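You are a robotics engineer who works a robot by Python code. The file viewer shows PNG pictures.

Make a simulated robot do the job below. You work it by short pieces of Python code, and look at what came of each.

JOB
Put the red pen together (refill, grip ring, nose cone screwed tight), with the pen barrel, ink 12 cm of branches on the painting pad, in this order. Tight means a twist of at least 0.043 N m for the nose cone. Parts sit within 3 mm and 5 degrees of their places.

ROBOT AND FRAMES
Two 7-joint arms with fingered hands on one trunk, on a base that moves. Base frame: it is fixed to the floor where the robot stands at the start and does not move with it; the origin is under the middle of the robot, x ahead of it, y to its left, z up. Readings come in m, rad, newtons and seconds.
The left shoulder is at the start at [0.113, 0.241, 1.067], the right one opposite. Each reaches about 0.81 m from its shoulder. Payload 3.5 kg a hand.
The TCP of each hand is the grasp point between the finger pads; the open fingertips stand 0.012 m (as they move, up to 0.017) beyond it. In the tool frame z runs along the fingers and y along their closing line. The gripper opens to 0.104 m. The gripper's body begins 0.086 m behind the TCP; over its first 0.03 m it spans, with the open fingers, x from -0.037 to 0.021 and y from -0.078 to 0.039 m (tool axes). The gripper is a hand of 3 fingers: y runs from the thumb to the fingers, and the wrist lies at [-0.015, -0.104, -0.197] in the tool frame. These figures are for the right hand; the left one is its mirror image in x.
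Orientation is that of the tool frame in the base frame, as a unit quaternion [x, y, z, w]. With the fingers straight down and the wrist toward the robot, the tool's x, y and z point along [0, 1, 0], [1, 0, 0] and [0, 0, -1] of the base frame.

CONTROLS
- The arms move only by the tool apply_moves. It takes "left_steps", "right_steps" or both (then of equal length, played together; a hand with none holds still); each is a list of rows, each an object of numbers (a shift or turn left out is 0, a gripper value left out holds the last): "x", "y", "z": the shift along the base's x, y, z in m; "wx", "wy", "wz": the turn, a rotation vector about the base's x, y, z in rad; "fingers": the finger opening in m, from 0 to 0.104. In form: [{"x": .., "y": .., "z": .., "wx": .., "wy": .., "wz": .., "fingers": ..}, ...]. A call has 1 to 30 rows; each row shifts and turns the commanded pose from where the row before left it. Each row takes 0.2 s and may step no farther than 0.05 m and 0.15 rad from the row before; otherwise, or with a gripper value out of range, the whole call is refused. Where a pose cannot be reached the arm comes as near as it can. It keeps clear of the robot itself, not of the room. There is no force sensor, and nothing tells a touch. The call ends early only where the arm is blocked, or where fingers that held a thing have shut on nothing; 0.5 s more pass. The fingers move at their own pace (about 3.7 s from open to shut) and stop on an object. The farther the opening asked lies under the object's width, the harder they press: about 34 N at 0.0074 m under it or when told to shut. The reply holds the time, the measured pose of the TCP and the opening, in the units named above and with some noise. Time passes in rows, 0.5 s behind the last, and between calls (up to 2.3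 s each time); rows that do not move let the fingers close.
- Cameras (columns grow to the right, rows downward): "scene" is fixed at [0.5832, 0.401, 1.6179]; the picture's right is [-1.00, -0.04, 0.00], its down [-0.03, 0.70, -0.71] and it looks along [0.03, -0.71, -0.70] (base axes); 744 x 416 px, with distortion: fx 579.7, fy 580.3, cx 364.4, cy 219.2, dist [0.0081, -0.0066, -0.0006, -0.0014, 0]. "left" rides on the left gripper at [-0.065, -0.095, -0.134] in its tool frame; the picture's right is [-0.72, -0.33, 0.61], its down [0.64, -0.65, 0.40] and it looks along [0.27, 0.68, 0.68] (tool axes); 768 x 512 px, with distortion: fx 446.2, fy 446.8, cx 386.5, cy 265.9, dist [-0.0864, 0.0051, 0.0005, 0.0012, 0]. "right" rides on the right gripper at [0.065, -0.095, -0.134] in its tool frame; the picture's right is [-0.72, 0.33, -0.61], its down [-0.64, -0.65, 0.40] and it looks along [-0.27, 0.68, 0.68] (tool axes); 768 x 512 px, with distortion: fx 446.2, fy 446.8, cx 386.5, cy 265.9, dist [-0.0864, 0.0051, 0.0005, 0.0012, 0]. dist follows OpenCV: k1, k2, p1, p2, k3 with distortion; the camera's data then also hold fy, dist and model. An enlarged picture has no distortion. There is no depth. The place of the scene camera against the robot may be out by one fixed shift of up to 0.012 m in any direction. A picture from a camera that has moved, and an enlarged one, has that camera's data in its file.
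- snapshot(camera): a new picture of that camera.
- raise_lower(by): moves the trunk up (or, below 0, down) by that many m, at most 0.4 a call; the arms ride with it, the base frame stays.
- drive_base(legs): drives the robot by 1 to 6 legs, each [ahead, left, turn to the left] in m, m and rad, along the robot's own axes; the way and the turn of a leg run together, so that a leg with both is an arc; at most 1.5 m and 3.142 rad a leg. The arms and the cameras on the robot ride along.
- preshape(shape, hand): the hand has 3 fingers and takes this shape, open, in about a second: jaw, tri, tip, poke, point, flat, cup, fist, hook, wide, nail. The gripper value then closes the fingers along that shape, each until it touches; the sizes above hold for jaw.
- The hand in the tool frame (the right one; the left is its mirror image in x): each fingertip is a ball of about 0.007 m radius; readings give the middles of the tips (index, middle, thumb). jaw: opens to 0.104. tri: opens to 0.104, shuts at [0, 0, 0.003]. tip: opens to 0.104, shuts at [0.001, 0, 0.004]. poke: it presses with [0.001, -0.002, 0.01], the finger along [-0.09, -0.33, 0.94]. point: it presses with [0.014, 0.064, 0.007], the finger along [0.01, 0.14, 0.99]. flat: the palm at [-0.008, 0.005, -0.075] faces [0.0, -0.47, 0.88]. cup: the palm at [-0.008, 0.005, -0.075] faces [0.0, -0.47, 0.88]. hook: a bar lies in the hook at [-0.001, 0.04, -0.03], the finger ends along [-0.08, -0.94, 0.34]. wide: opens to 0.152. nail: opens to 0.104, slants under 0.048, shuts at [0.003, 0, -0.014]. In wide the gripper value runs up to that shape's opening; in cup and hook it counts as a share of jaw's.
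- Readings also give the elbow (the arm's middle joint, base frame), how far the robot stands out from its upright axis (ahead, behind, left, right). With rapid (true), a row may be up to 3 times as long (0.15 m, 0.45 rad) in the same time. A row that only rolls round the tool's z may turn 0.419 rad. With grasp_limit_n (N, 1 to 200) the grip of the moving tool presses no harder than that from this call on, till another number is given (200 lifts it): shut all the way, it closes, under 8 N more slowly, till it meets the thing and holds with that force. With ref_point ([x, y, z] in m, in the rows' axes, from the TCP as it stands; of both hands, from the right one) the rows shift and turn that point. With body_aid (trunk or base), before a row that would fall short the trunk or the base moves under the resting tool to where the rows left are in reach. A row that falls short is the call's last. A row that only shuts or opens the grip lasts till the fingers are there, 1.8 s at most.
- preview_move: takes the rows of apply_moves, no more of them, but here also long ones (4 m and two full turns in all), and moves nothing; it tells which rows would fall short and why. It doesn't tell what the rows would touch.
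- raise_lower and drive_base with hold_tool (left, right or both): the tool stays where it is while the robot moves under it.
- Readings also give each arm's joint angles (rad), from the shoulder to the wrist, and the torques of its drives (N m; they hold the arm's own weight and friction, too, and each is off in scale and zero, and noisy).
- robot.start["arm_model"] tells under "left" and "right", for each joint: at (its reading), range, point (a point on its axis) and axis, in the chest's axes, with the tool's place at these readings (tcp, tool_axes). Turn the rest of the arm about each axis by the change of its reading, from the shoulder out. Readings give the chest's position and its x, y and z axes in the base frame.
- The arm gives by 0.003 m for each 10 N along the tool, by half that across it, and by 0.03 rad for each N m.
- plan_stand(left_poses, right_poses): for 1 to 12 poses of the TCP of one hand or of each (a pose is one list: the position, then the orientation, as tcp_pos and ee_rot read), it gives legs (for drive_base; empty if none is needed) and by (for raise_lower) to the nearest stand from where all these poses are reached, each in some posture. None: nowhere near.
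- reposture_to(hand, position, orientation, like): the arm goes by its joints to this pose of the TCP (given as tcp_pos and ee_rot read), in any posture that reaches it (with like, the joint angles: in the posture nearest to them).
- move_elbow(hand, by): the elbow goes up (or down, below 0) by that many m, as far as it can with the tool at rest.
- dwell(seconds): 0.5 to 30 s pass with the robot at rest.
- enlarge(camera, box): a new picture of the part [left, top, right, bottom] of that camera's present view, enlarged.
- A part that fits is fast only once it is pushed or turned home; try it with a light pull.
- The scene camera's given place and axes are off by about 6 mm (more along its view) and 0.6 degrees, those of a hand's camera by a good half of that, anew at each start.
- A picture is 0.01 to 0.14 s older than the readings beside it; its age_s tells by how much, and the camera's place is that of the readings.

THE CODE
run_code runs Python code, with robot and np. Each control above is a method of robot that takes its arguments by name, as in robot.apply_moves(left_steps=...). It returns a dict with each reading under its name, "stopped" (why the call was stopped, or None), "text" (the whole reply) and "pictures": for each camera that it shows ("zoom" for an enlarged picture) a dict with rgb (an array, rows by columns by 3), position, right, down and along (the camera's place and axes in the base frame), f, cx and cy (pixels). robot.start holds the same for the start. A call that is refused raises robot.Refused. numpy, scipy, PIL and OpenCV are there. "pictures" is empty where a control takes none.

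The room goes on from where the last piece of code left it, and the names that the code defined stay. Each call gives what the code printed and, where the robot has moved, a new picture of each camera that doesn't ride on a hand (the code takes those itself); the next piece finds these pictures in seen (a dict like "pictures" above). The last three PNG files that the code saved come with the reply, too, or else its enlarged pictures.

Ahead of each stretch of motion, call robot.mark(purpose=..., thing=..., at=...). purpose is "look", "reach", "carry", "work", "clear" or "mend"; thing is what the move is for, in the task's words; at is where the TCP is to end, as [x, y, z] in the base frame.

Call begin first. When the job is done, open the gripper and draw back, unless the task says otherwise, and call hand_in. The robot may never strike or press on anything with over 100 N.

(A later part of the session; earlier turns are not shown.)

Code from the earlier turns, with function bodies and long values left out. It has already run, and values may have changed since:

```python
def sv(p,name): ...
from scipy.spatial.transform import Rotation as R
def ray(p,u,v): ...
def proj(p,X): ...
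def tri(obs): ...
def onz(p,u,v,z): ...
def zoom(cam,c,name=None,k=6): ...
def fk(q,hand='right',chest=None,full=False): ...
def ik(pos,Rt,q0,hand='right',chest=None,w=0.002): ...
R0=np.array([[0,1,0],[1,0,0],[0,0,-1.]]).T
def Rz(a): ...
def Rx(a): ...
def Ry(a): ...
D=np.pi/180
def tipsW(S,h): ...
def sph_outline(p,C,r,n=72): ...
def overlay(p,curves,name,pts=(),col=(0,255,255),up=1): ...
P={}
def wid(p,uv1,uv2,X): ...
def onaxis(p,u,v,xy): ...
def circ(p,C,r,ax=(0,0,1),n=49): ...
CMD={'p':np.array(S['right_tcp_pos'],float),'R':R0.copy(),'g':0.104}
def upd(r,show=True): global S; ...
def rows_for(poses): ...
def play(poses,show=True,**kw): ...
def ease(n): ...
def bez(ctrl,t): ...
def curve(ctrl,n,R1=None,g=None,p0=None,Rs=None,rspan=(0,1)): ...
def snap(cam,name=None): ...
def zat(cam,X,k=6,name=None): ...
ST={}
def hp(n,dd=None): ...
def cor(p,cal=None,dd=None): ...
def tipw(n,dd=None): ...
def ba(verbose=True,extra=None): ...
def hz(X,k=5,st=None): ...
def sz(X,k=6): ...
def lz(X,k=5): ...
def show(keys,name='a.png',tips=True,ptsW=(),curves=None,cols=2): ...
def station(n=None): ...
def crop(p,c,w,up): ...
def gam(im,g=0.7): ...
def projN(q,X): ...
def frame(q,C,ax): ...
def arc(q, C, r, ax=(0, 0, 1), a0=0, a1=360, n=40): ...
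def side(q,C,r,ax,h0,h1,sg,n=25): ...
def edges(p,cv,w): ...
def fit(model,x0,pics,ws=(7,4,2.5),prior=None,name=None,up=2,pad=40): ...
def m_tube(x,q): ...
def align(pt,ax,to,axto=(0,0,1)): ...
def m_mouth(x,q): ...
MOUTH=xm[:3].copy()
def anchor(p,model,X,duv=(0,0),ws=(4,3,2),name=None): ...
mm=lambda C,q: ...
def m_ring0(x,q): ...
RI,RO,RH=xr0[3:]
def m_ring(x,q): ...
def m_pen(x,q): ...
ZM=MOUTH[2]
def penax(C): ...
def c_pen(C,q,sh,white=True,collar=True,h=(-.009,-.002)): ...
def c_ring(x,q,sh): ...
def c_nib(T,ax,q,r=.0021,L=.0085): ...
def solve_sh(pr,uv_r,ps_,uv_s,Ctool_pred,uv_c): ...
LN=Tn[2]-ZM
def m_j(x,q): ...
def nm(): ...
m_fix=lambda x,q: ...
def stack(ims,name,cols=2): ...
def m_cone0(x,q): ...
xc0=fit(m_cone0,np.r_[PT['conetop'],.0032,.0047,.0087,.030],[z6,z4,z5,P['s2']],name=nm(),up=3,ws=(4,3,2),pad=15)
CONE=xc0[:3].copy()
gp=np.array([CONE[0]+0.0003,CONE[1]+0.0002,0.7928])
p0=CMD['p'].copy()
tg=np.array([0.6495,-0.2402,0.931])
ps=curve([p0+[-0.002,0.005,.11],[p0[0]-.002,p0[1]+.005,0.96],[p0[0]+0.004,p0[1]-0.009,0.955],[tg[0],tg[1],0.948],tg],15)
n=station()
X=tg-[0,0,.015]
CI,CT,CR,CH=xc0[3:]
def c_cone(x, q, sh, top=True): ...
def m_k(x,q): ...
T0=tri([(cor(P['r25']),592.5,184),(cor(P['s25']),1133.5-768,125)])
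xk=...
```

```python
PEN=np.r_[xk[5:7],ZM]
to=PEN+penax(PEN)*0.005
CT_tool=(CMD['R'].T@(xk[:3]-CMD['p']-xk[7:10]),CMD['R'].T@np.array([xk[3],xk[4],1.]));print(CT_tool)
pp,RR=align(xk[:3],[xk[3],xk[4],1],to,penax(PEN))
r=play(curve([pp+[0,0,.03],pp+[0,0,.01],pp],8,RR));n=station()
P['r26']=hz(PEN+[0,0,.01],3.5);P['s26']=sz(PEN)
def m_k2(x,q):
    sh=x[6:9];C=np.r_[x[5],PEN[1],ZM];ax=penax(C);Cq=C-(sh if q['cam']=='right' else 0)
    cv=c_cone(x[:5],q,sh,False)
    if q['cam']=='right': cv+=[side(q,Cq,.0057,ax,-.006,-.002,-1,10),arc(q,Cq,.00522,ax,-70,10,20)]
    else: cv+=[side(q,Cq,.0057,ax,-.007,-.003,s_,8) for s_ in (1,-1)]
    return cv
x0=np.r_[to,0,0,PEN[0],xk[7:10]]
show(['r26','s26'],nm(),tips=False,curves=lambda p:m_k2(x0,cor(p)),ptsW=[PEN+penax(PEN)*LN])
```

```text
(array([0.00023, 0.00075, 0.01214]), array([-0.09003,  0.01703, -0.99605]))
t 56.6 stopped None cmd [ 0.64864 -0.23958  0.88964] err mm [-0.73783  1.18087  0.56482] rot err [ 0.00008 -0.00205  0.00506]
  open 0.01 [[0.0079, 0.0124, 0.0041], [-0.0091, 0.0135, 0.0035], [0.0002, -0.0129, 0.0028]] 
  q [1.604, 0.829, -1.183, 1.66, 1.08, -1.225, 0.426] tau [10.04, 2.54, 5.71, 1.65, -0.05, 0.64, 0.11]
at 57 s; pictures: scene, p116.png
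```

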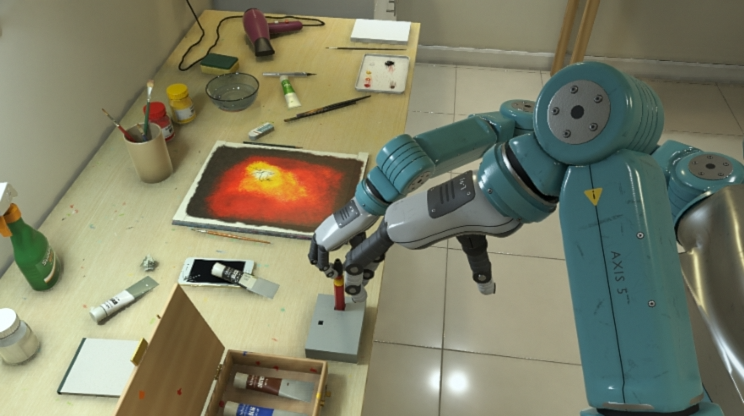

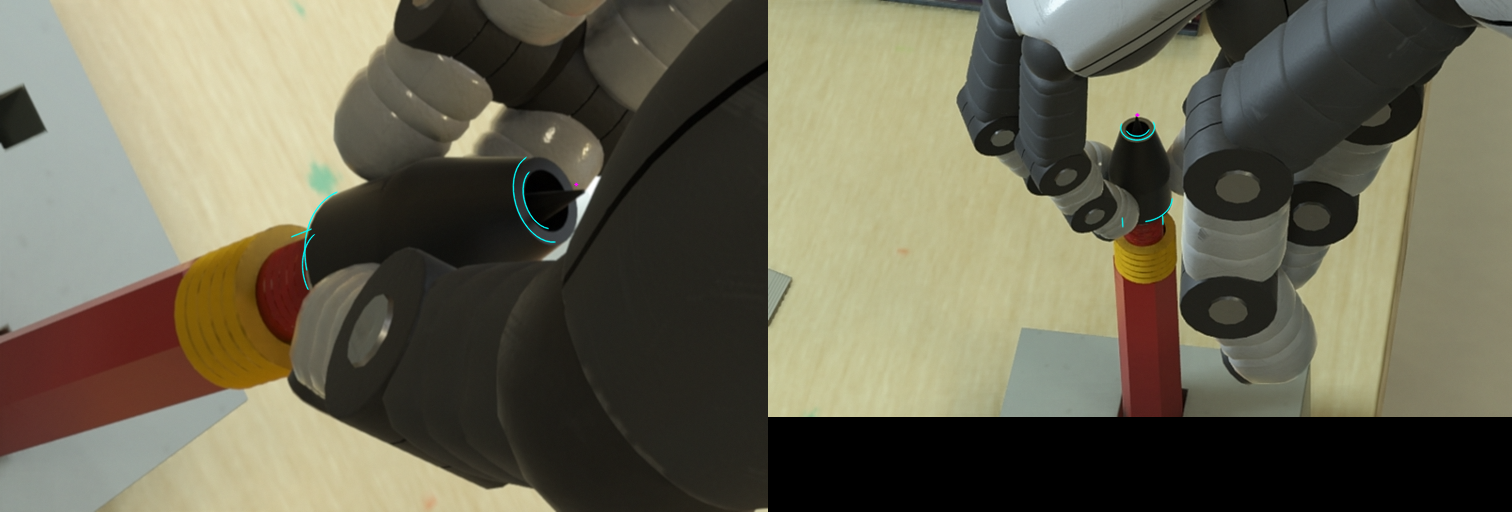

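```python
def c_ringon(C,q,sh):
    C=C-(sh if q['cam']=='right' else 0)
    if q['cam']=='right': return [arc(q,C-[0,0,RH],RO,a0=-85,a1=85),arc(q,C,RO,a0=-130,a1=-95,n=8)]
    return [arc(q,C-[0,0,RH],RO,a0=-80,a1=80)]
xro=fit(lambda x,q:c_ringon(x,q,xk[7:10]),PEN-[0.0002,0.0002,.009],[P['r25'],P['s25']],ws=(5,3,2.5))
def m_k2(x,q):
    sh=x[5:8]
    return c_cone(x[:5],q,sh,False)+c_ringon(xro,q,sh)
x2=fit(m_k2,np.r_[to+[0,.0007,0],0,0,xk[7:10]+[0,.0007,0]],[P['r26'],P['s26']],name=nm(),up=3,ws=(7,5,3,2.5),pad=15,prior=np.r_[1,1,1,.01,.01,.001,.001,.001])
print(x2[:3]-to, proj(cor(P['r26']),PEN+penax(PEN)*LN-x2[5:8]))
```

```text
fit [ 0.64919 -0.24013  0.86352] n 88 med res 0.16
fit [ 0.64973 -0.23916  0.87718 -0.00562 -0.00106  0.0002   0.00105 -0.00077] n 215 med res 0.28
[ 0.00022  0.00057 -0.00029] [585.62538 191.78914]
at 57 s; pictures: p117.png
```

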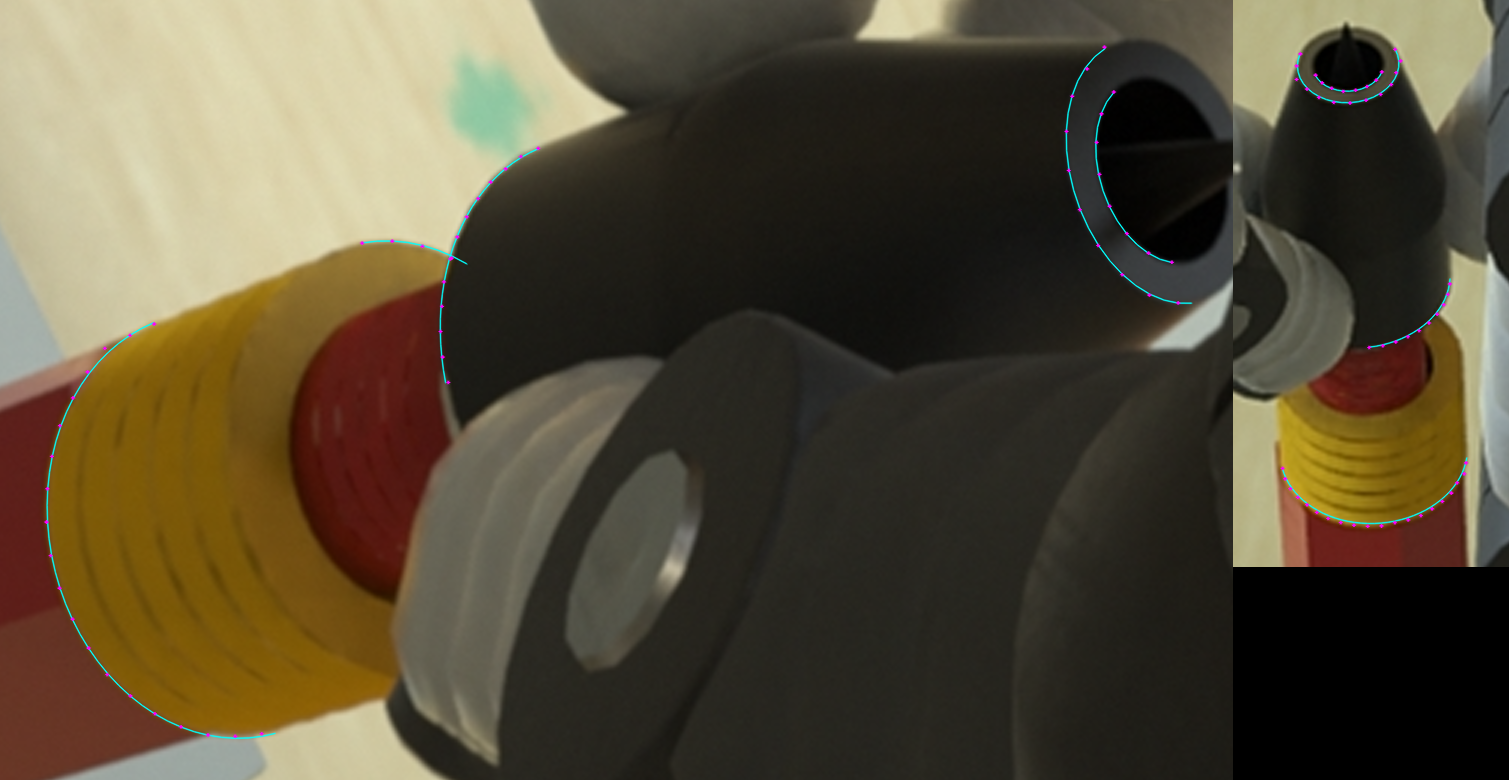

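```python
p0=CMD['p']+[-0.0002,-0.00055,0]
r=play([(p0+[0,0,dz],CMD['R'],None) for dz in (-0.0004,-0.002,-0.004,-0.006,-0.0075)]);n=station()
P['r27']=hz(PEN+[0,0,.0025],3.5);P['s27']=sz(PEN)
x3=fit(m_k2,np.r_[x2[:3]+[-0.0002,-0.00055,-0.007],0,0,x2[5:8]],[P['r27'],P['s27']],name=nm(),up=3,ws=(7,5,3,2.5),pad=45,prior=np.r_[1,1,1,.01,.01,.001,.001,.001])
print(x3[:3]-PEN)
```

```text
t 57.9 stopped None cmd [ 0.64844 -0.24013  0.88214] err mm [-0.83783  0.23087  1.66482] rot err [ 0.00123 -0.00041  0.00502]
  open 0.01 [[0.0079, 0.0124, 0.0041], [-0.0091, 0.0135, 0.0035], [0.0002, -0.0129, 0.0028]] 
  q [1.588, 0.833, -1.185, 1.66, 1.07, -1.21, 0.426] tau [9.47, 2.26, 5.91, 1.46, -0.17, 0.64, 0.12]
fit [ 0.64981 -0.24006  0.87008 -0.00576 -0.00115  0.00043  0.00069 -0.00034] n 208 med res 0.25
[ 0.00029 -0.00032 -0.00239]
at 58 s; pictures: scene, p118.png
```

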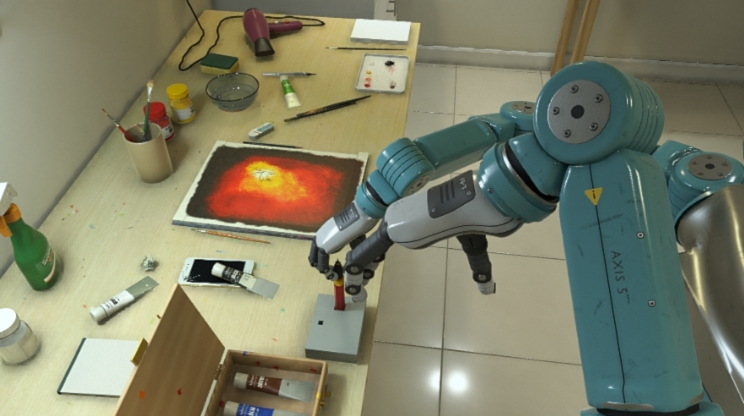

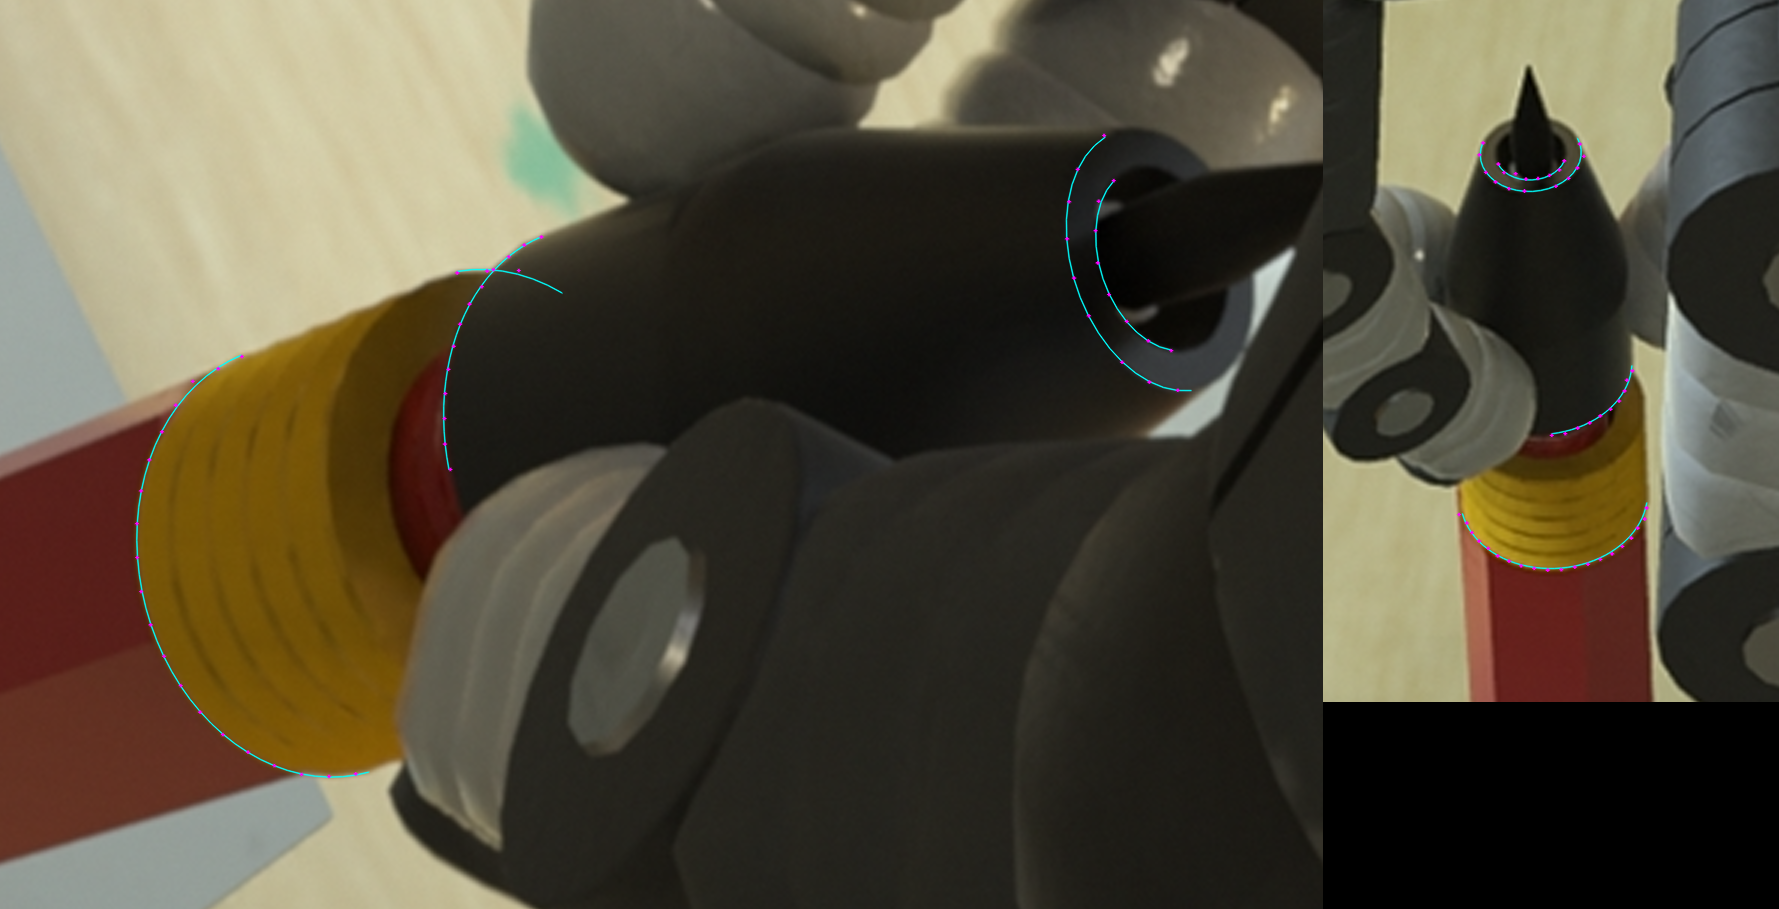

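```python
p0=CMD['p']+[-0.0001,0.00015,0]
r=play([(p0+[0,0,dz],CMD['R'],None) for dz in (-0.0012,-0.003,-0.0045)]);n=station()
P['r28']=hz(PEN+[0,0,-.002],3.5);P['s28']=sz(PEN)
def c_ringon(C,q,sh):
    C=C-(sh if q['cam']=='right' else 0)
    return [arc(q,C-[0,0,RH],RO,a0=-80,a1=75)]
x4=fit(m_k2,np.r_[x3[:3]+[0,0,-0.0035],0,0,x3[5:8]+[0,0,.001]],[P['r28'],P['s28']],name=nm(),up=3,ws=(9,7,5,3,2.5),pad=45,prior=np.r_[1,1,1,.01,.01,.001,.001,.001])
print(x4[:3]-PEN)
```

```text
t 58.6 stopped None cmd [ 0.64834 -0.23998  0.87764] err mm [0.96217 0.68087 3.16482] rot err [ 0.00185 -0.00335  0.00073]
  open 0.0103 [[0.0079, 0.0124, 0.0041], [-0.0091, 0.0135, 0.0035], [0.0002, -0.0129, 0.0028]] 
  q [1.583, 0.834, -1.187, 1.66, 1.065, -1.203, 0.428] tau [8.32, 1.98, 4.83, 1.29, -0.07, 0.37, 0.08]
fit [ 0.64968 -0.23981  0.86822 -0.00067 -0.00093 -0.00009  0.00096  0.00234] n 202 med res 0.16
[ 0.00016 -0.00007 -0.00426]
at 59 s; pictures: scene, p119.png
```

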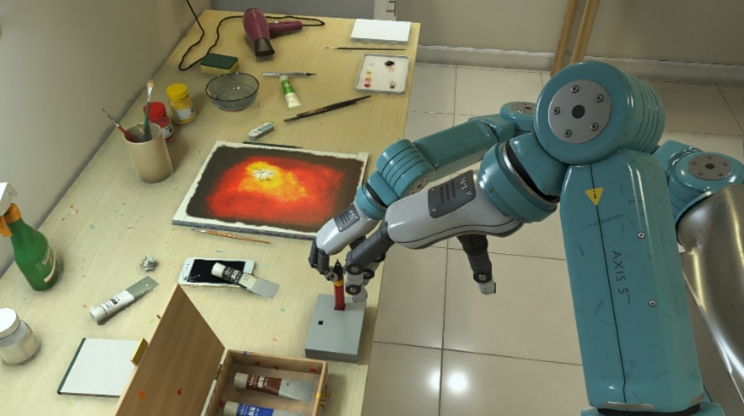

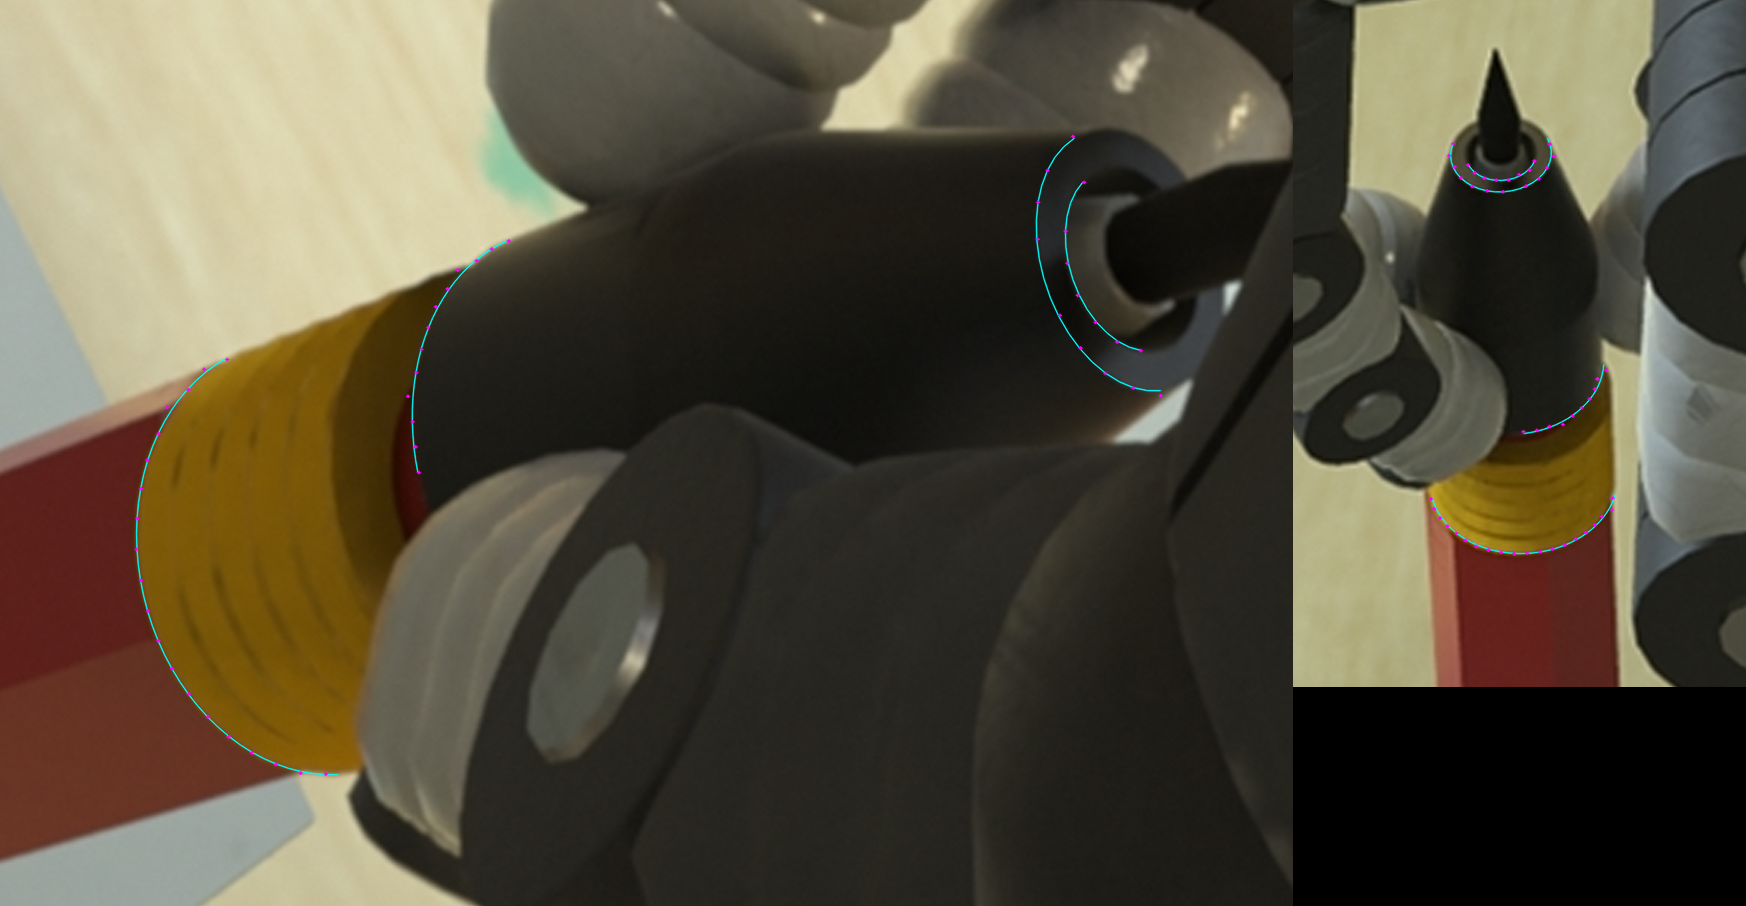

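```python
def trap(n,k=2):
    v=np.ones(n)
    for i in range(k): v[i]=v[-1-i]=(i+1)/(k+1)
    return np.cumsum(v)/v.sum()
def twist(C,ang,n,dz=0,g=None,p0=None,Rs=None):
    p0=CMD['p'] if p0 is None else p0;Rs=CMD['R'] if Rs is None else Rs
    return [(C+Rz(ang*t)@(p0-C)+[0,0,dz*t],Rz(ang*t)@Rs,g) for t in trap(n)]
Cc=CMD['p']+CMD['R']@CT_tool[0];print(Cc)
ps=twist(Cc,-80*D,13,0.0)
pv=robot.preview_move(right_steps=rows_for(ps));print(pv['text'])
if 'every row is in reach' in pv['text']:
    robot.mark(purpose='work',thing='nose cone',at=ps[-1][0].tolist())
    r=play(ps);n=station();print([l for l in r['text'].split('\n') if 'allow' in l])
    P['r29']=hz(PEN+[0,0,-.002],3.5);P['s29']=sz(PEN)
    show(['r28','s28','r29','s29'],nm(),tips=False)
```

```text
[ 0.64956 -0.24048  0.86554]
every row is in reach
right fingertips at the last pose, as now bent (base frame): [[0.662, -0.246, 0.874], [0.648, -0.255, 0.875], [0.643, -0.228, 0.875]]
t 61.6 stopped None cmd [ 0.64984 -0.23919  0.87764] err mm [-0.83974 -0.21412  2.66482] rot err [-0.00326 -0.00314  0.00003]
  open 0.0103 [[0.0079, 0.0124, 0.0041], [-0.0091, 0.0125, 0.0044], [0.0002, -0.0129, 0.0028]] 
  q [1.677, 0.408, -1.286, 1.312, 0.716, -1.993, 1.682] tau [10.24, 0.15, 3.86, 1.17, -0.09, -0.17, 0.09]
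["right joints allow a turn about the tool's z of: [0.873, -2.618]"]
at 62 s; pictures: scene, p120.png
```

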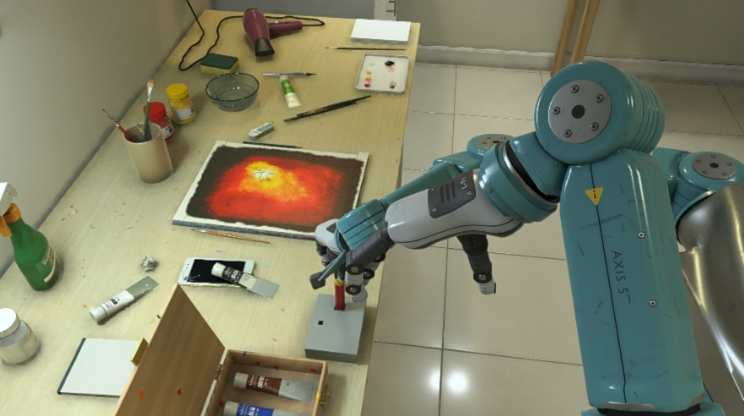

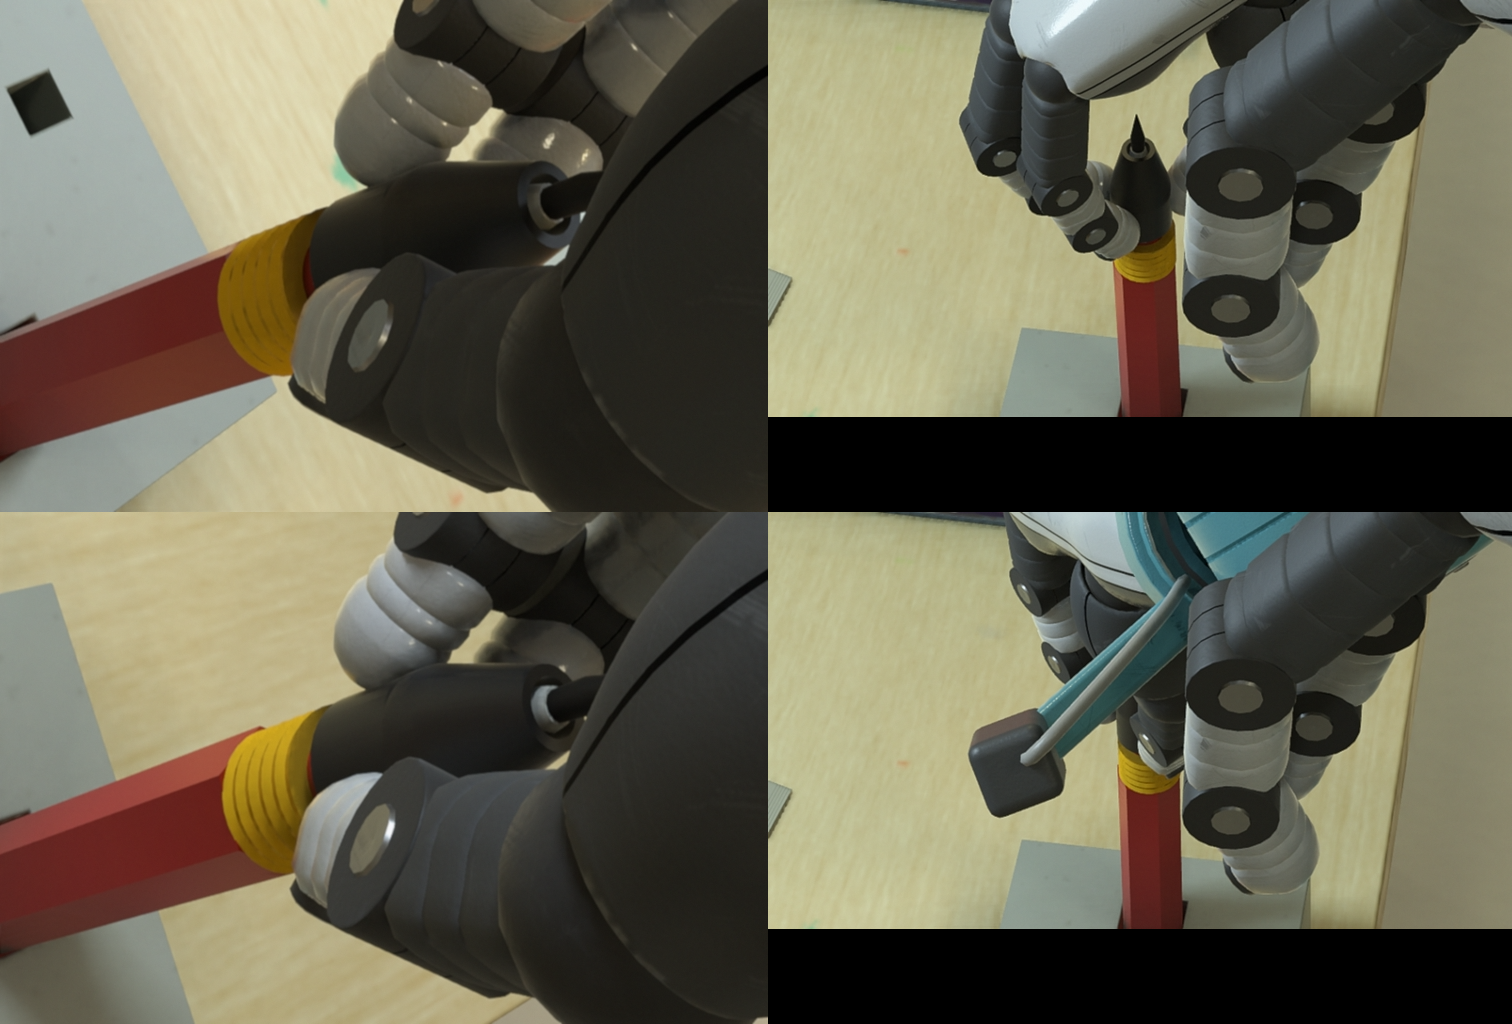

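```python
def gapfit(p,g0,name=None,duv=(0,0)):
    q=cor(p);Xc=PEN+[0,0,.02];d=Xc-q['position'];dep=d@q['along'];d/=np.linalg.norm(d)
    e1=np.cross(q['down'],d);e1/=np.linalg.norm(e1);e2=np.cross(d,e1)
    def mr(x,q): return [arc(q,PEN+x[0]*e1+x[1]*e2-[0,0,.022],RO,a0=-80,a1=70)]
    x1=fit(mr,np.array(duv)*dep/q['f'],[p],ws=(14,8,4,2.5))
    def mc(x,q):
        C=PEN+x[0]*e1+x[1]*e2;B=C+[0,0,-.009+x[2]];T=B+[0,0,CH]
        return [arc(q,T,CI,a0=-70,a1=70,n=20),arc(q,C+[0,0,0.0265],.0019,a0=-70,a1=70,n=20),arc(q,B,CR,a0=-80,a1=-10,n=15)]
    xx=fit(mc,np.r_[x1,g0],[p],ws=(6,4,3,2.5),name=name,up=3)
    def mb(x,q): return [arc(q,PEN+x1[0]*e1+x1[1]*e2+[0,0,-.009+x[0]],CR,a0=-60,a1=-5,n=20)]
    xb=fit(mb,[g0],[p],ws=(7,4,2.5))
    print('gap by nib',xx[2]*1e3,'by ring',xb[0]*1e3)
ST[P['r28']['st']]['d'][:3]=x4[5:8];ST[P['r29']['st']]['d'][:3]=[0,0,.002]
gapfit(P['r28'],.0047,nm());gapfit(P['r29'],.0043,nm())
```

```text
fit [0.00008 0.00048] n 40 med res 0.11
fit [-0.00002  0.00006  0.00493] n 52 med res 0.28
fit [0.00481] n 20 med res 0.71
gap by nib 4.928005540469999 by ring 4.806304771647771
fit [ 0.00119 -0.00039] n 40 med res 0.2
fit [ 0.00083 -0.00004  0.00461] n 55 med res 0.27
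fit [0.00395] n 20 med res 0.3
gap by nib 4.614042167904778 by ring 3.9487698731287537
at 62 s; pictures: p121.png, p122.png
```

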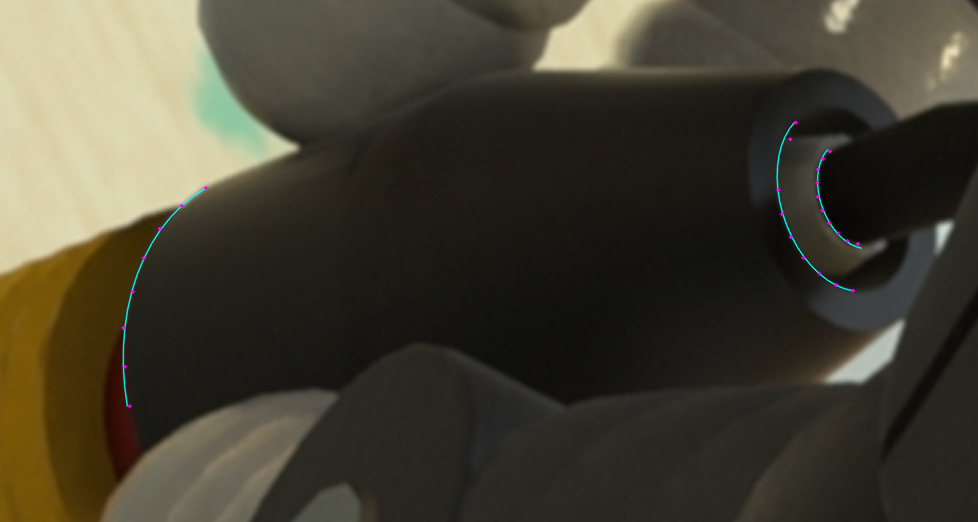

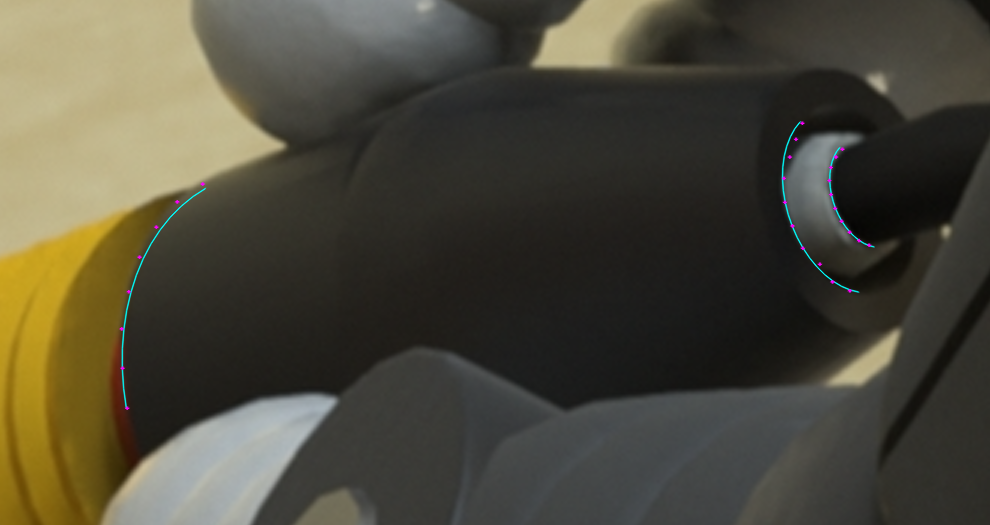

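```python
ps=twist(Cc,-35*D,6,0.0012)
pv=robot.preview_move(right_steps=rows_for(ps));print(pv['text'][:200])
assert 'every row is in reach' in pv['text']
robot.mark(purpose='work',thing='nose cone',at=ps[-1][0].tolist())
r=play(ps+[(ps[-1][0],ps[-1][1],0.025)])
AX=np.array([0.6497,-0.2402]);OFF=np.array([0.0004,0.0006,0])
def pose_at(psi,z):
    RR=Rz(psi*D)@R0
    return np.r_[AX,z]-RR@OFF,RR
def back(psi0,psi1,z1,n=10):
    ps=[];pA,RA=pose_at(psi0,CMD['p'][2]);dp=CMD['p']-pA;dR=R.from_matrix(RA.T@CMD['R']).as_rotvec()
    for t in trap(n):
        pp,RR=pose_at(psi0+(psi1-psi0)*t,CMD['p'][2]+(z1-CMD['p'][2])*t)
        ps.append((pp+dp*(1-t),RR@R.from_rotvec(dR*(1-t)).as_matrix(),None))
    return ps
gap=0.0042
ps=back(-95,85,ZM-0.009+gap+0.0122,24)
pv=robot.preview_move(right_steps=rows_for(ps));print(pv['text'][:300])
assert 'every row is in reach' in pv['text']
r=play(ps);n=station()
P['r30']=hz(PEN+[0,0,-.002],3.5);P['s30']=sz(PEN)
show(['r30','s30'],nm(),ptsW=[PEN+[0,0,LN]],curves=lambda p:[arc(cor(p),PEN-[0,0,.022],RO,a0=-80,a1=70)]);print(tipw(n))
```

```text
every row is in reach
right fingertips at the last pose, as now bent (base frame): [[0.657, -0.252, 0.875], [0.64, -0.25, 0.877], [0.651, -0.226, 0.876]]
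t 63.9 stopped None cmd [ 0.65053 -0.23958  0.87884] err mm [-0.43093  0.07863  1.86482] rot err [0.00101 0.00105 0.00402]
  open 0.0232 [[0.0092, 0.0185, 0.0042], [-0.0081, 0.02, 0.0038], [-0.0008, -0.0211, 0.0028]] 
  q [1.878, 0.164, -1.651, 0.752, 1.148, -2.012, 2.096] tau [12.41, 0.78, 3.31, 0.26, -0.32, -0.3, 0.09]
every row is in reach
right fingertips at the last pose, as now bent (base frame): [[0.642, -0.221, 0.875], [0.66, -0.222, 0.875], [0.648, -0.262, 0.876]]
t 69.2 stopped None cmd [ 0.65005 -0.24083  0.87987] err mm [-0.74618  1.43258 -0.17437] rot err [ 0.00573 -0.00626  0.00123]
  open 0.0245 [[0.0092, 0.0185, 0.0042], [-0.0081, 0.02, 0.0038], [0.0002, -0.0216, 0.003]] 
  q [1.794, 0.602, -1.426, 0.86, 2.08, -1.422, -1.258] tau [11.6, 0.01, 4.38, 1.34, 0.36, 0.22, 0.14]
[[ 0.64249 -0.2216   0.87567]
 [ 0.65986 -0.22161  0.87607]
 [ 0.64796 -0.26233  0.87687]]
at 69 s; pictures: scene, p123.png
```

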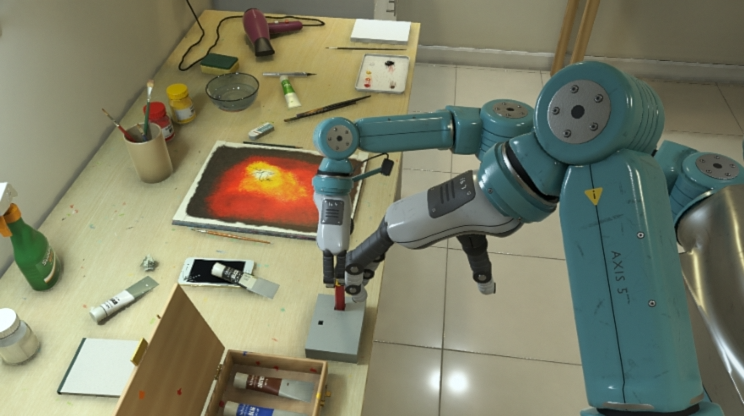

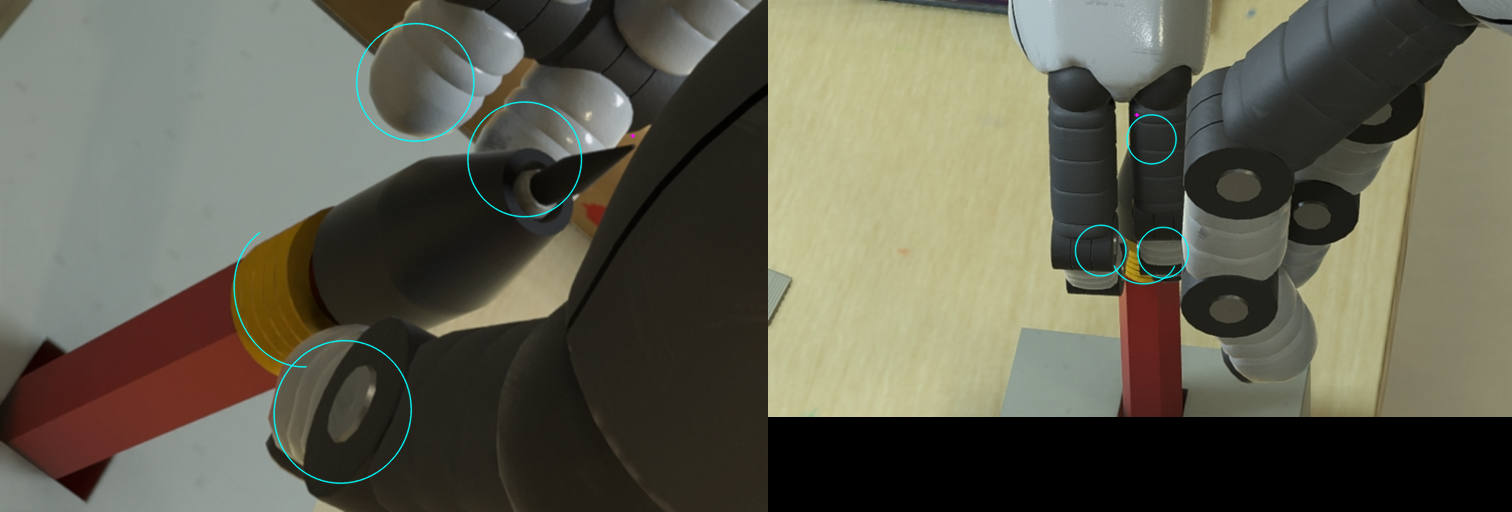

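```python
def stroke(psi0,psi1,dz,lim=6,n=24):
    z0=CMD['p'][2];ps=[(CMD['p'],CMD['R'],0.0)]
    for i,t in enumerate(trap(n)):
        pp,RR=pose_at(psi0+(psi1-psi0)*t,z0+dz*t-0.0006*min(1,(i+1)/3));ps.append((pp,RR,None))
    robot.mark(purpose='work',thing='nose cone',at=ps[-1][0].tolist())
    return play(ps,grasp_limit_n=lim)
gapfit(P['r30'],.0043,None,(0,10))
AX=np.array([0.6496,-0.2403])
r=stroke(85,-95,-0.00075);n=station()
P['r31']=hz(PEN+[0,0,-.002],3.5);P['s31']=sz(PEN)
show(['r31','s31'],nm(),tips=False,curves=lambda p:[arc(cor(p),PEN-[0,0,.022],RO,a0=-80,a1=70)])
gapfit(P['r31'],.0036,nm())
```

```text
fit [-0.00035  0.00158] n 34 med res 0.11
fit [-0.00001  0.00111  0.00289] n 41 med res 0.44
fit [0.00515] n 20 med res 0.2
gap by nib 2.886272323207627 by ring 5.147650761397207
t 75.2 stopped None cmd [ 0.64925 -0.23967  0.87852] err mm [-0.35382 -0.73258 -0.12437] rot err [ 0.00591 -0.00226  0.00123]
  open 0.007 [[0.0095, 0.0108, 0.004], [-0.0099, 0.0119, 0.0037], [-0.0002, -0.013, 0.0029]] 
  q [1.962, 0.257, -1.815, 0.97, 1.323, -1.909, 2.288] tau [11.89, -0.41, 4.01, -0.73, -0.29, -0.44, 0.12]
fit [ 0.00077 -0.00079] n 39 med res 0.12
fit [ 0.00053 -0.00001  0.00373] n 54 med res 0.6
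fit [0.00311] n 20 med res 0.48
gap by nib 3.7343763274027877 by ring 3.1136873626100225
at 75 s; pictures: scene, p124.png, p125.png
```

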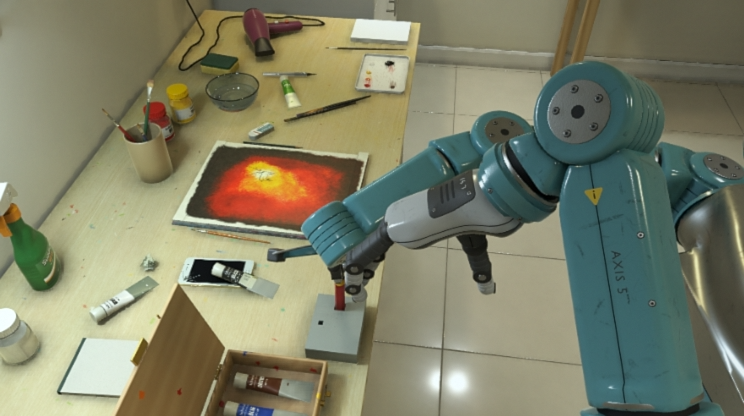

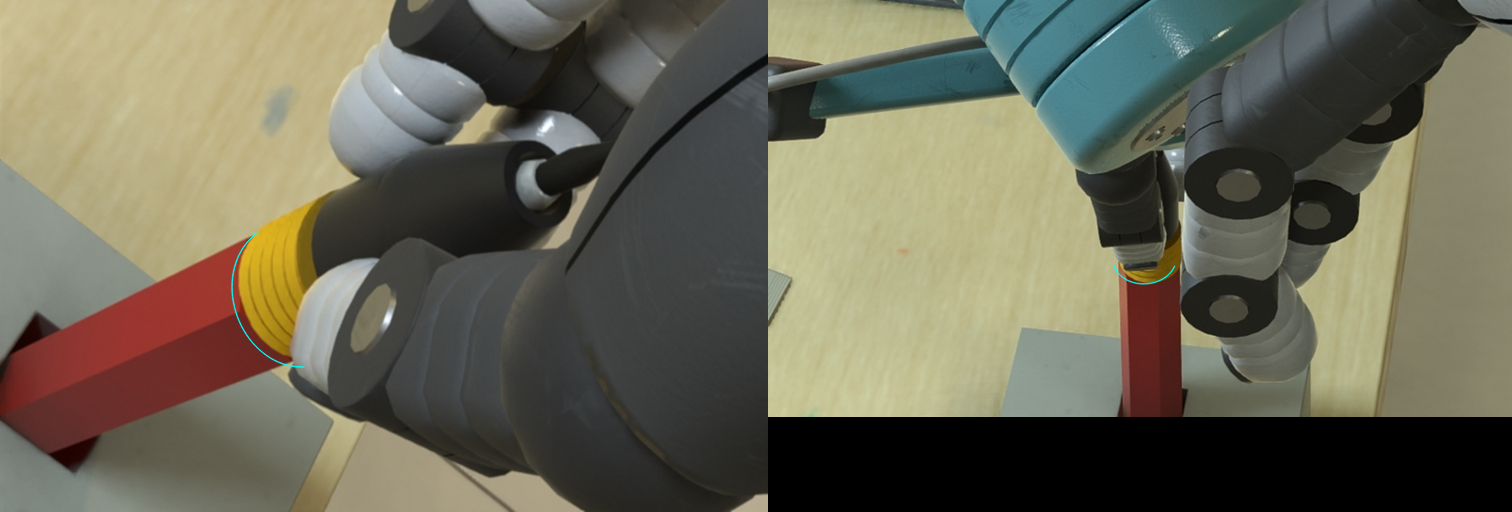

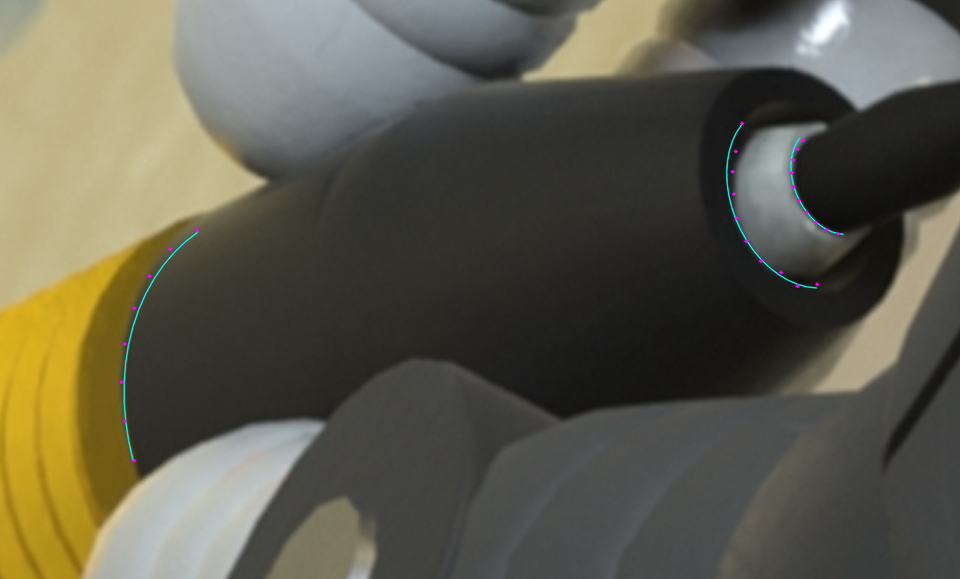

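```python
def pose_at(psi,z):
    RR=Rz(psi*D)@R0;k=(psi/90)**2
    return np.r_[AX,z]-RR@OFF+[0.0009*k,-0.0006*k*(psi>0),0],RR
def regrip(psi0,psi1,z1,n=15):
    pA,RA=CMD['p'].copy(),CMD['R'].copy()
    robot.mark(purpose='work',thing='nose cone',at=pose_at(psi1,z1)[0].tolist())
    try: return play([(pA,RA,0.025)]+back(psi0,psi1,z1,n),show=False)
    except robot.Refused as e:
        print('refused',str(e)[:120])
        return play([(pA,RA,0.025)]+back(psi0,psi1,z1,int(np.ceil(abs(psi1-psi0)*D/0.146))+2),show=False)
gap=0.0034;ims=[]
for i in range(3):
    r=regrip(-95,85,ZM-0.009+gap+0.0122)
    if r['stopped']: break
    r=stroke(85,-95,-0.00075);n=station();gap-=0.00075
    k='r%d'%(32+i);P[k]=hz(PEN+[0,0,-.002],3.5);P['s'+k[1:]]=sz(PEN);ims+=[k,'s'+k[1:]]
    gapfit(P[k],gap,None,(5,-4))
    if r['stopped']: break
show(ims,nm(),tips=False)
```

```text
t 86.2 stopped None cmd [ 0.65026 -0.23967  0.87772] err mm [-1.65659  2.06742 -0.12437] rot err [ 0.004   -0.00017  0.00123]
  open 0.0083 [[0.0088, 0.0105, 0.0043], [-0.0088, 0.0106, 0.0028], [-0.001, -0.0127, 0.0036]] 
  q [1.998, 0.237, -1.899, 0.96, 1.4, -1.873, 2.293] tau [12.15, 0.61, 3.78, -0.5, -0.1, -0.3, 0.02]
fit [-0.00023 -0.0014 ] n 38 med res 0.12
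fit [-0.00098 -0.00113  0.00375] n 47 med res 1.13
fit [0.00207] n 20 med res 0.5
gap by nib 3.7450826401217907 by ring 2.0667169755839234
t 97.0 stopped None cmd [ 0.65026 -0.23967  0.87697] err mm [-1.35659  2.16742  1.52563] rot err [ 0.004   -0.00017  0.00323]
  open 0.0055 [[0.0084, 0.0082, 0.0046], [-0.0094, 0.0123, 0.004], [0.0002, -0.0135, 0.0036]] 
  q [2.007, 0.236, -1.92, 0.963, 1.417, -1.864, 2.295] tau [12.32, 0.55, 3.79, -0.8, -0.23, -0.24, 0.09]
fit [ 0.00014 -0.00055] n 34 med res 0.21
fit [ 0.00014 -0.00033  0.00178] n 36 med res 0.71
fit [0.00166] n 20 med res 1.03
gap by nib 1.7826070030695118 by ring 1.6557222998437287
t 107.7 stopped None cmd [ 0.65026 -0.23967  0.87622] err mm [-1.25659  1.36742  1.27563] rot err [ 0.002   -0.00009  0.00323]
  open 0.0088 [[0.0085, 0.01, 0.0048], [-0.0086, 0.0108, 0.0032], [-0.0002, -0.0153, 0.003]] 
  q [2.021, 0.229, -1.963, 0.962, 1.452, -1.84, 2.297] tau [11.96, -0.61, 3.86, -1.11, -0.2, -0.27, 0.07]
fit [-0.00031 -0.00008] n 35 med res 0.15
fit [-0.00038 -0.00013 -0.00017] n 40 med res 0.56
fit [-0.00038] n 20 med res 0.33
gap by nib -0.1711076117477332 by ring -0.3844322006785963
at 108 s; pictures: scene, p126.png
```

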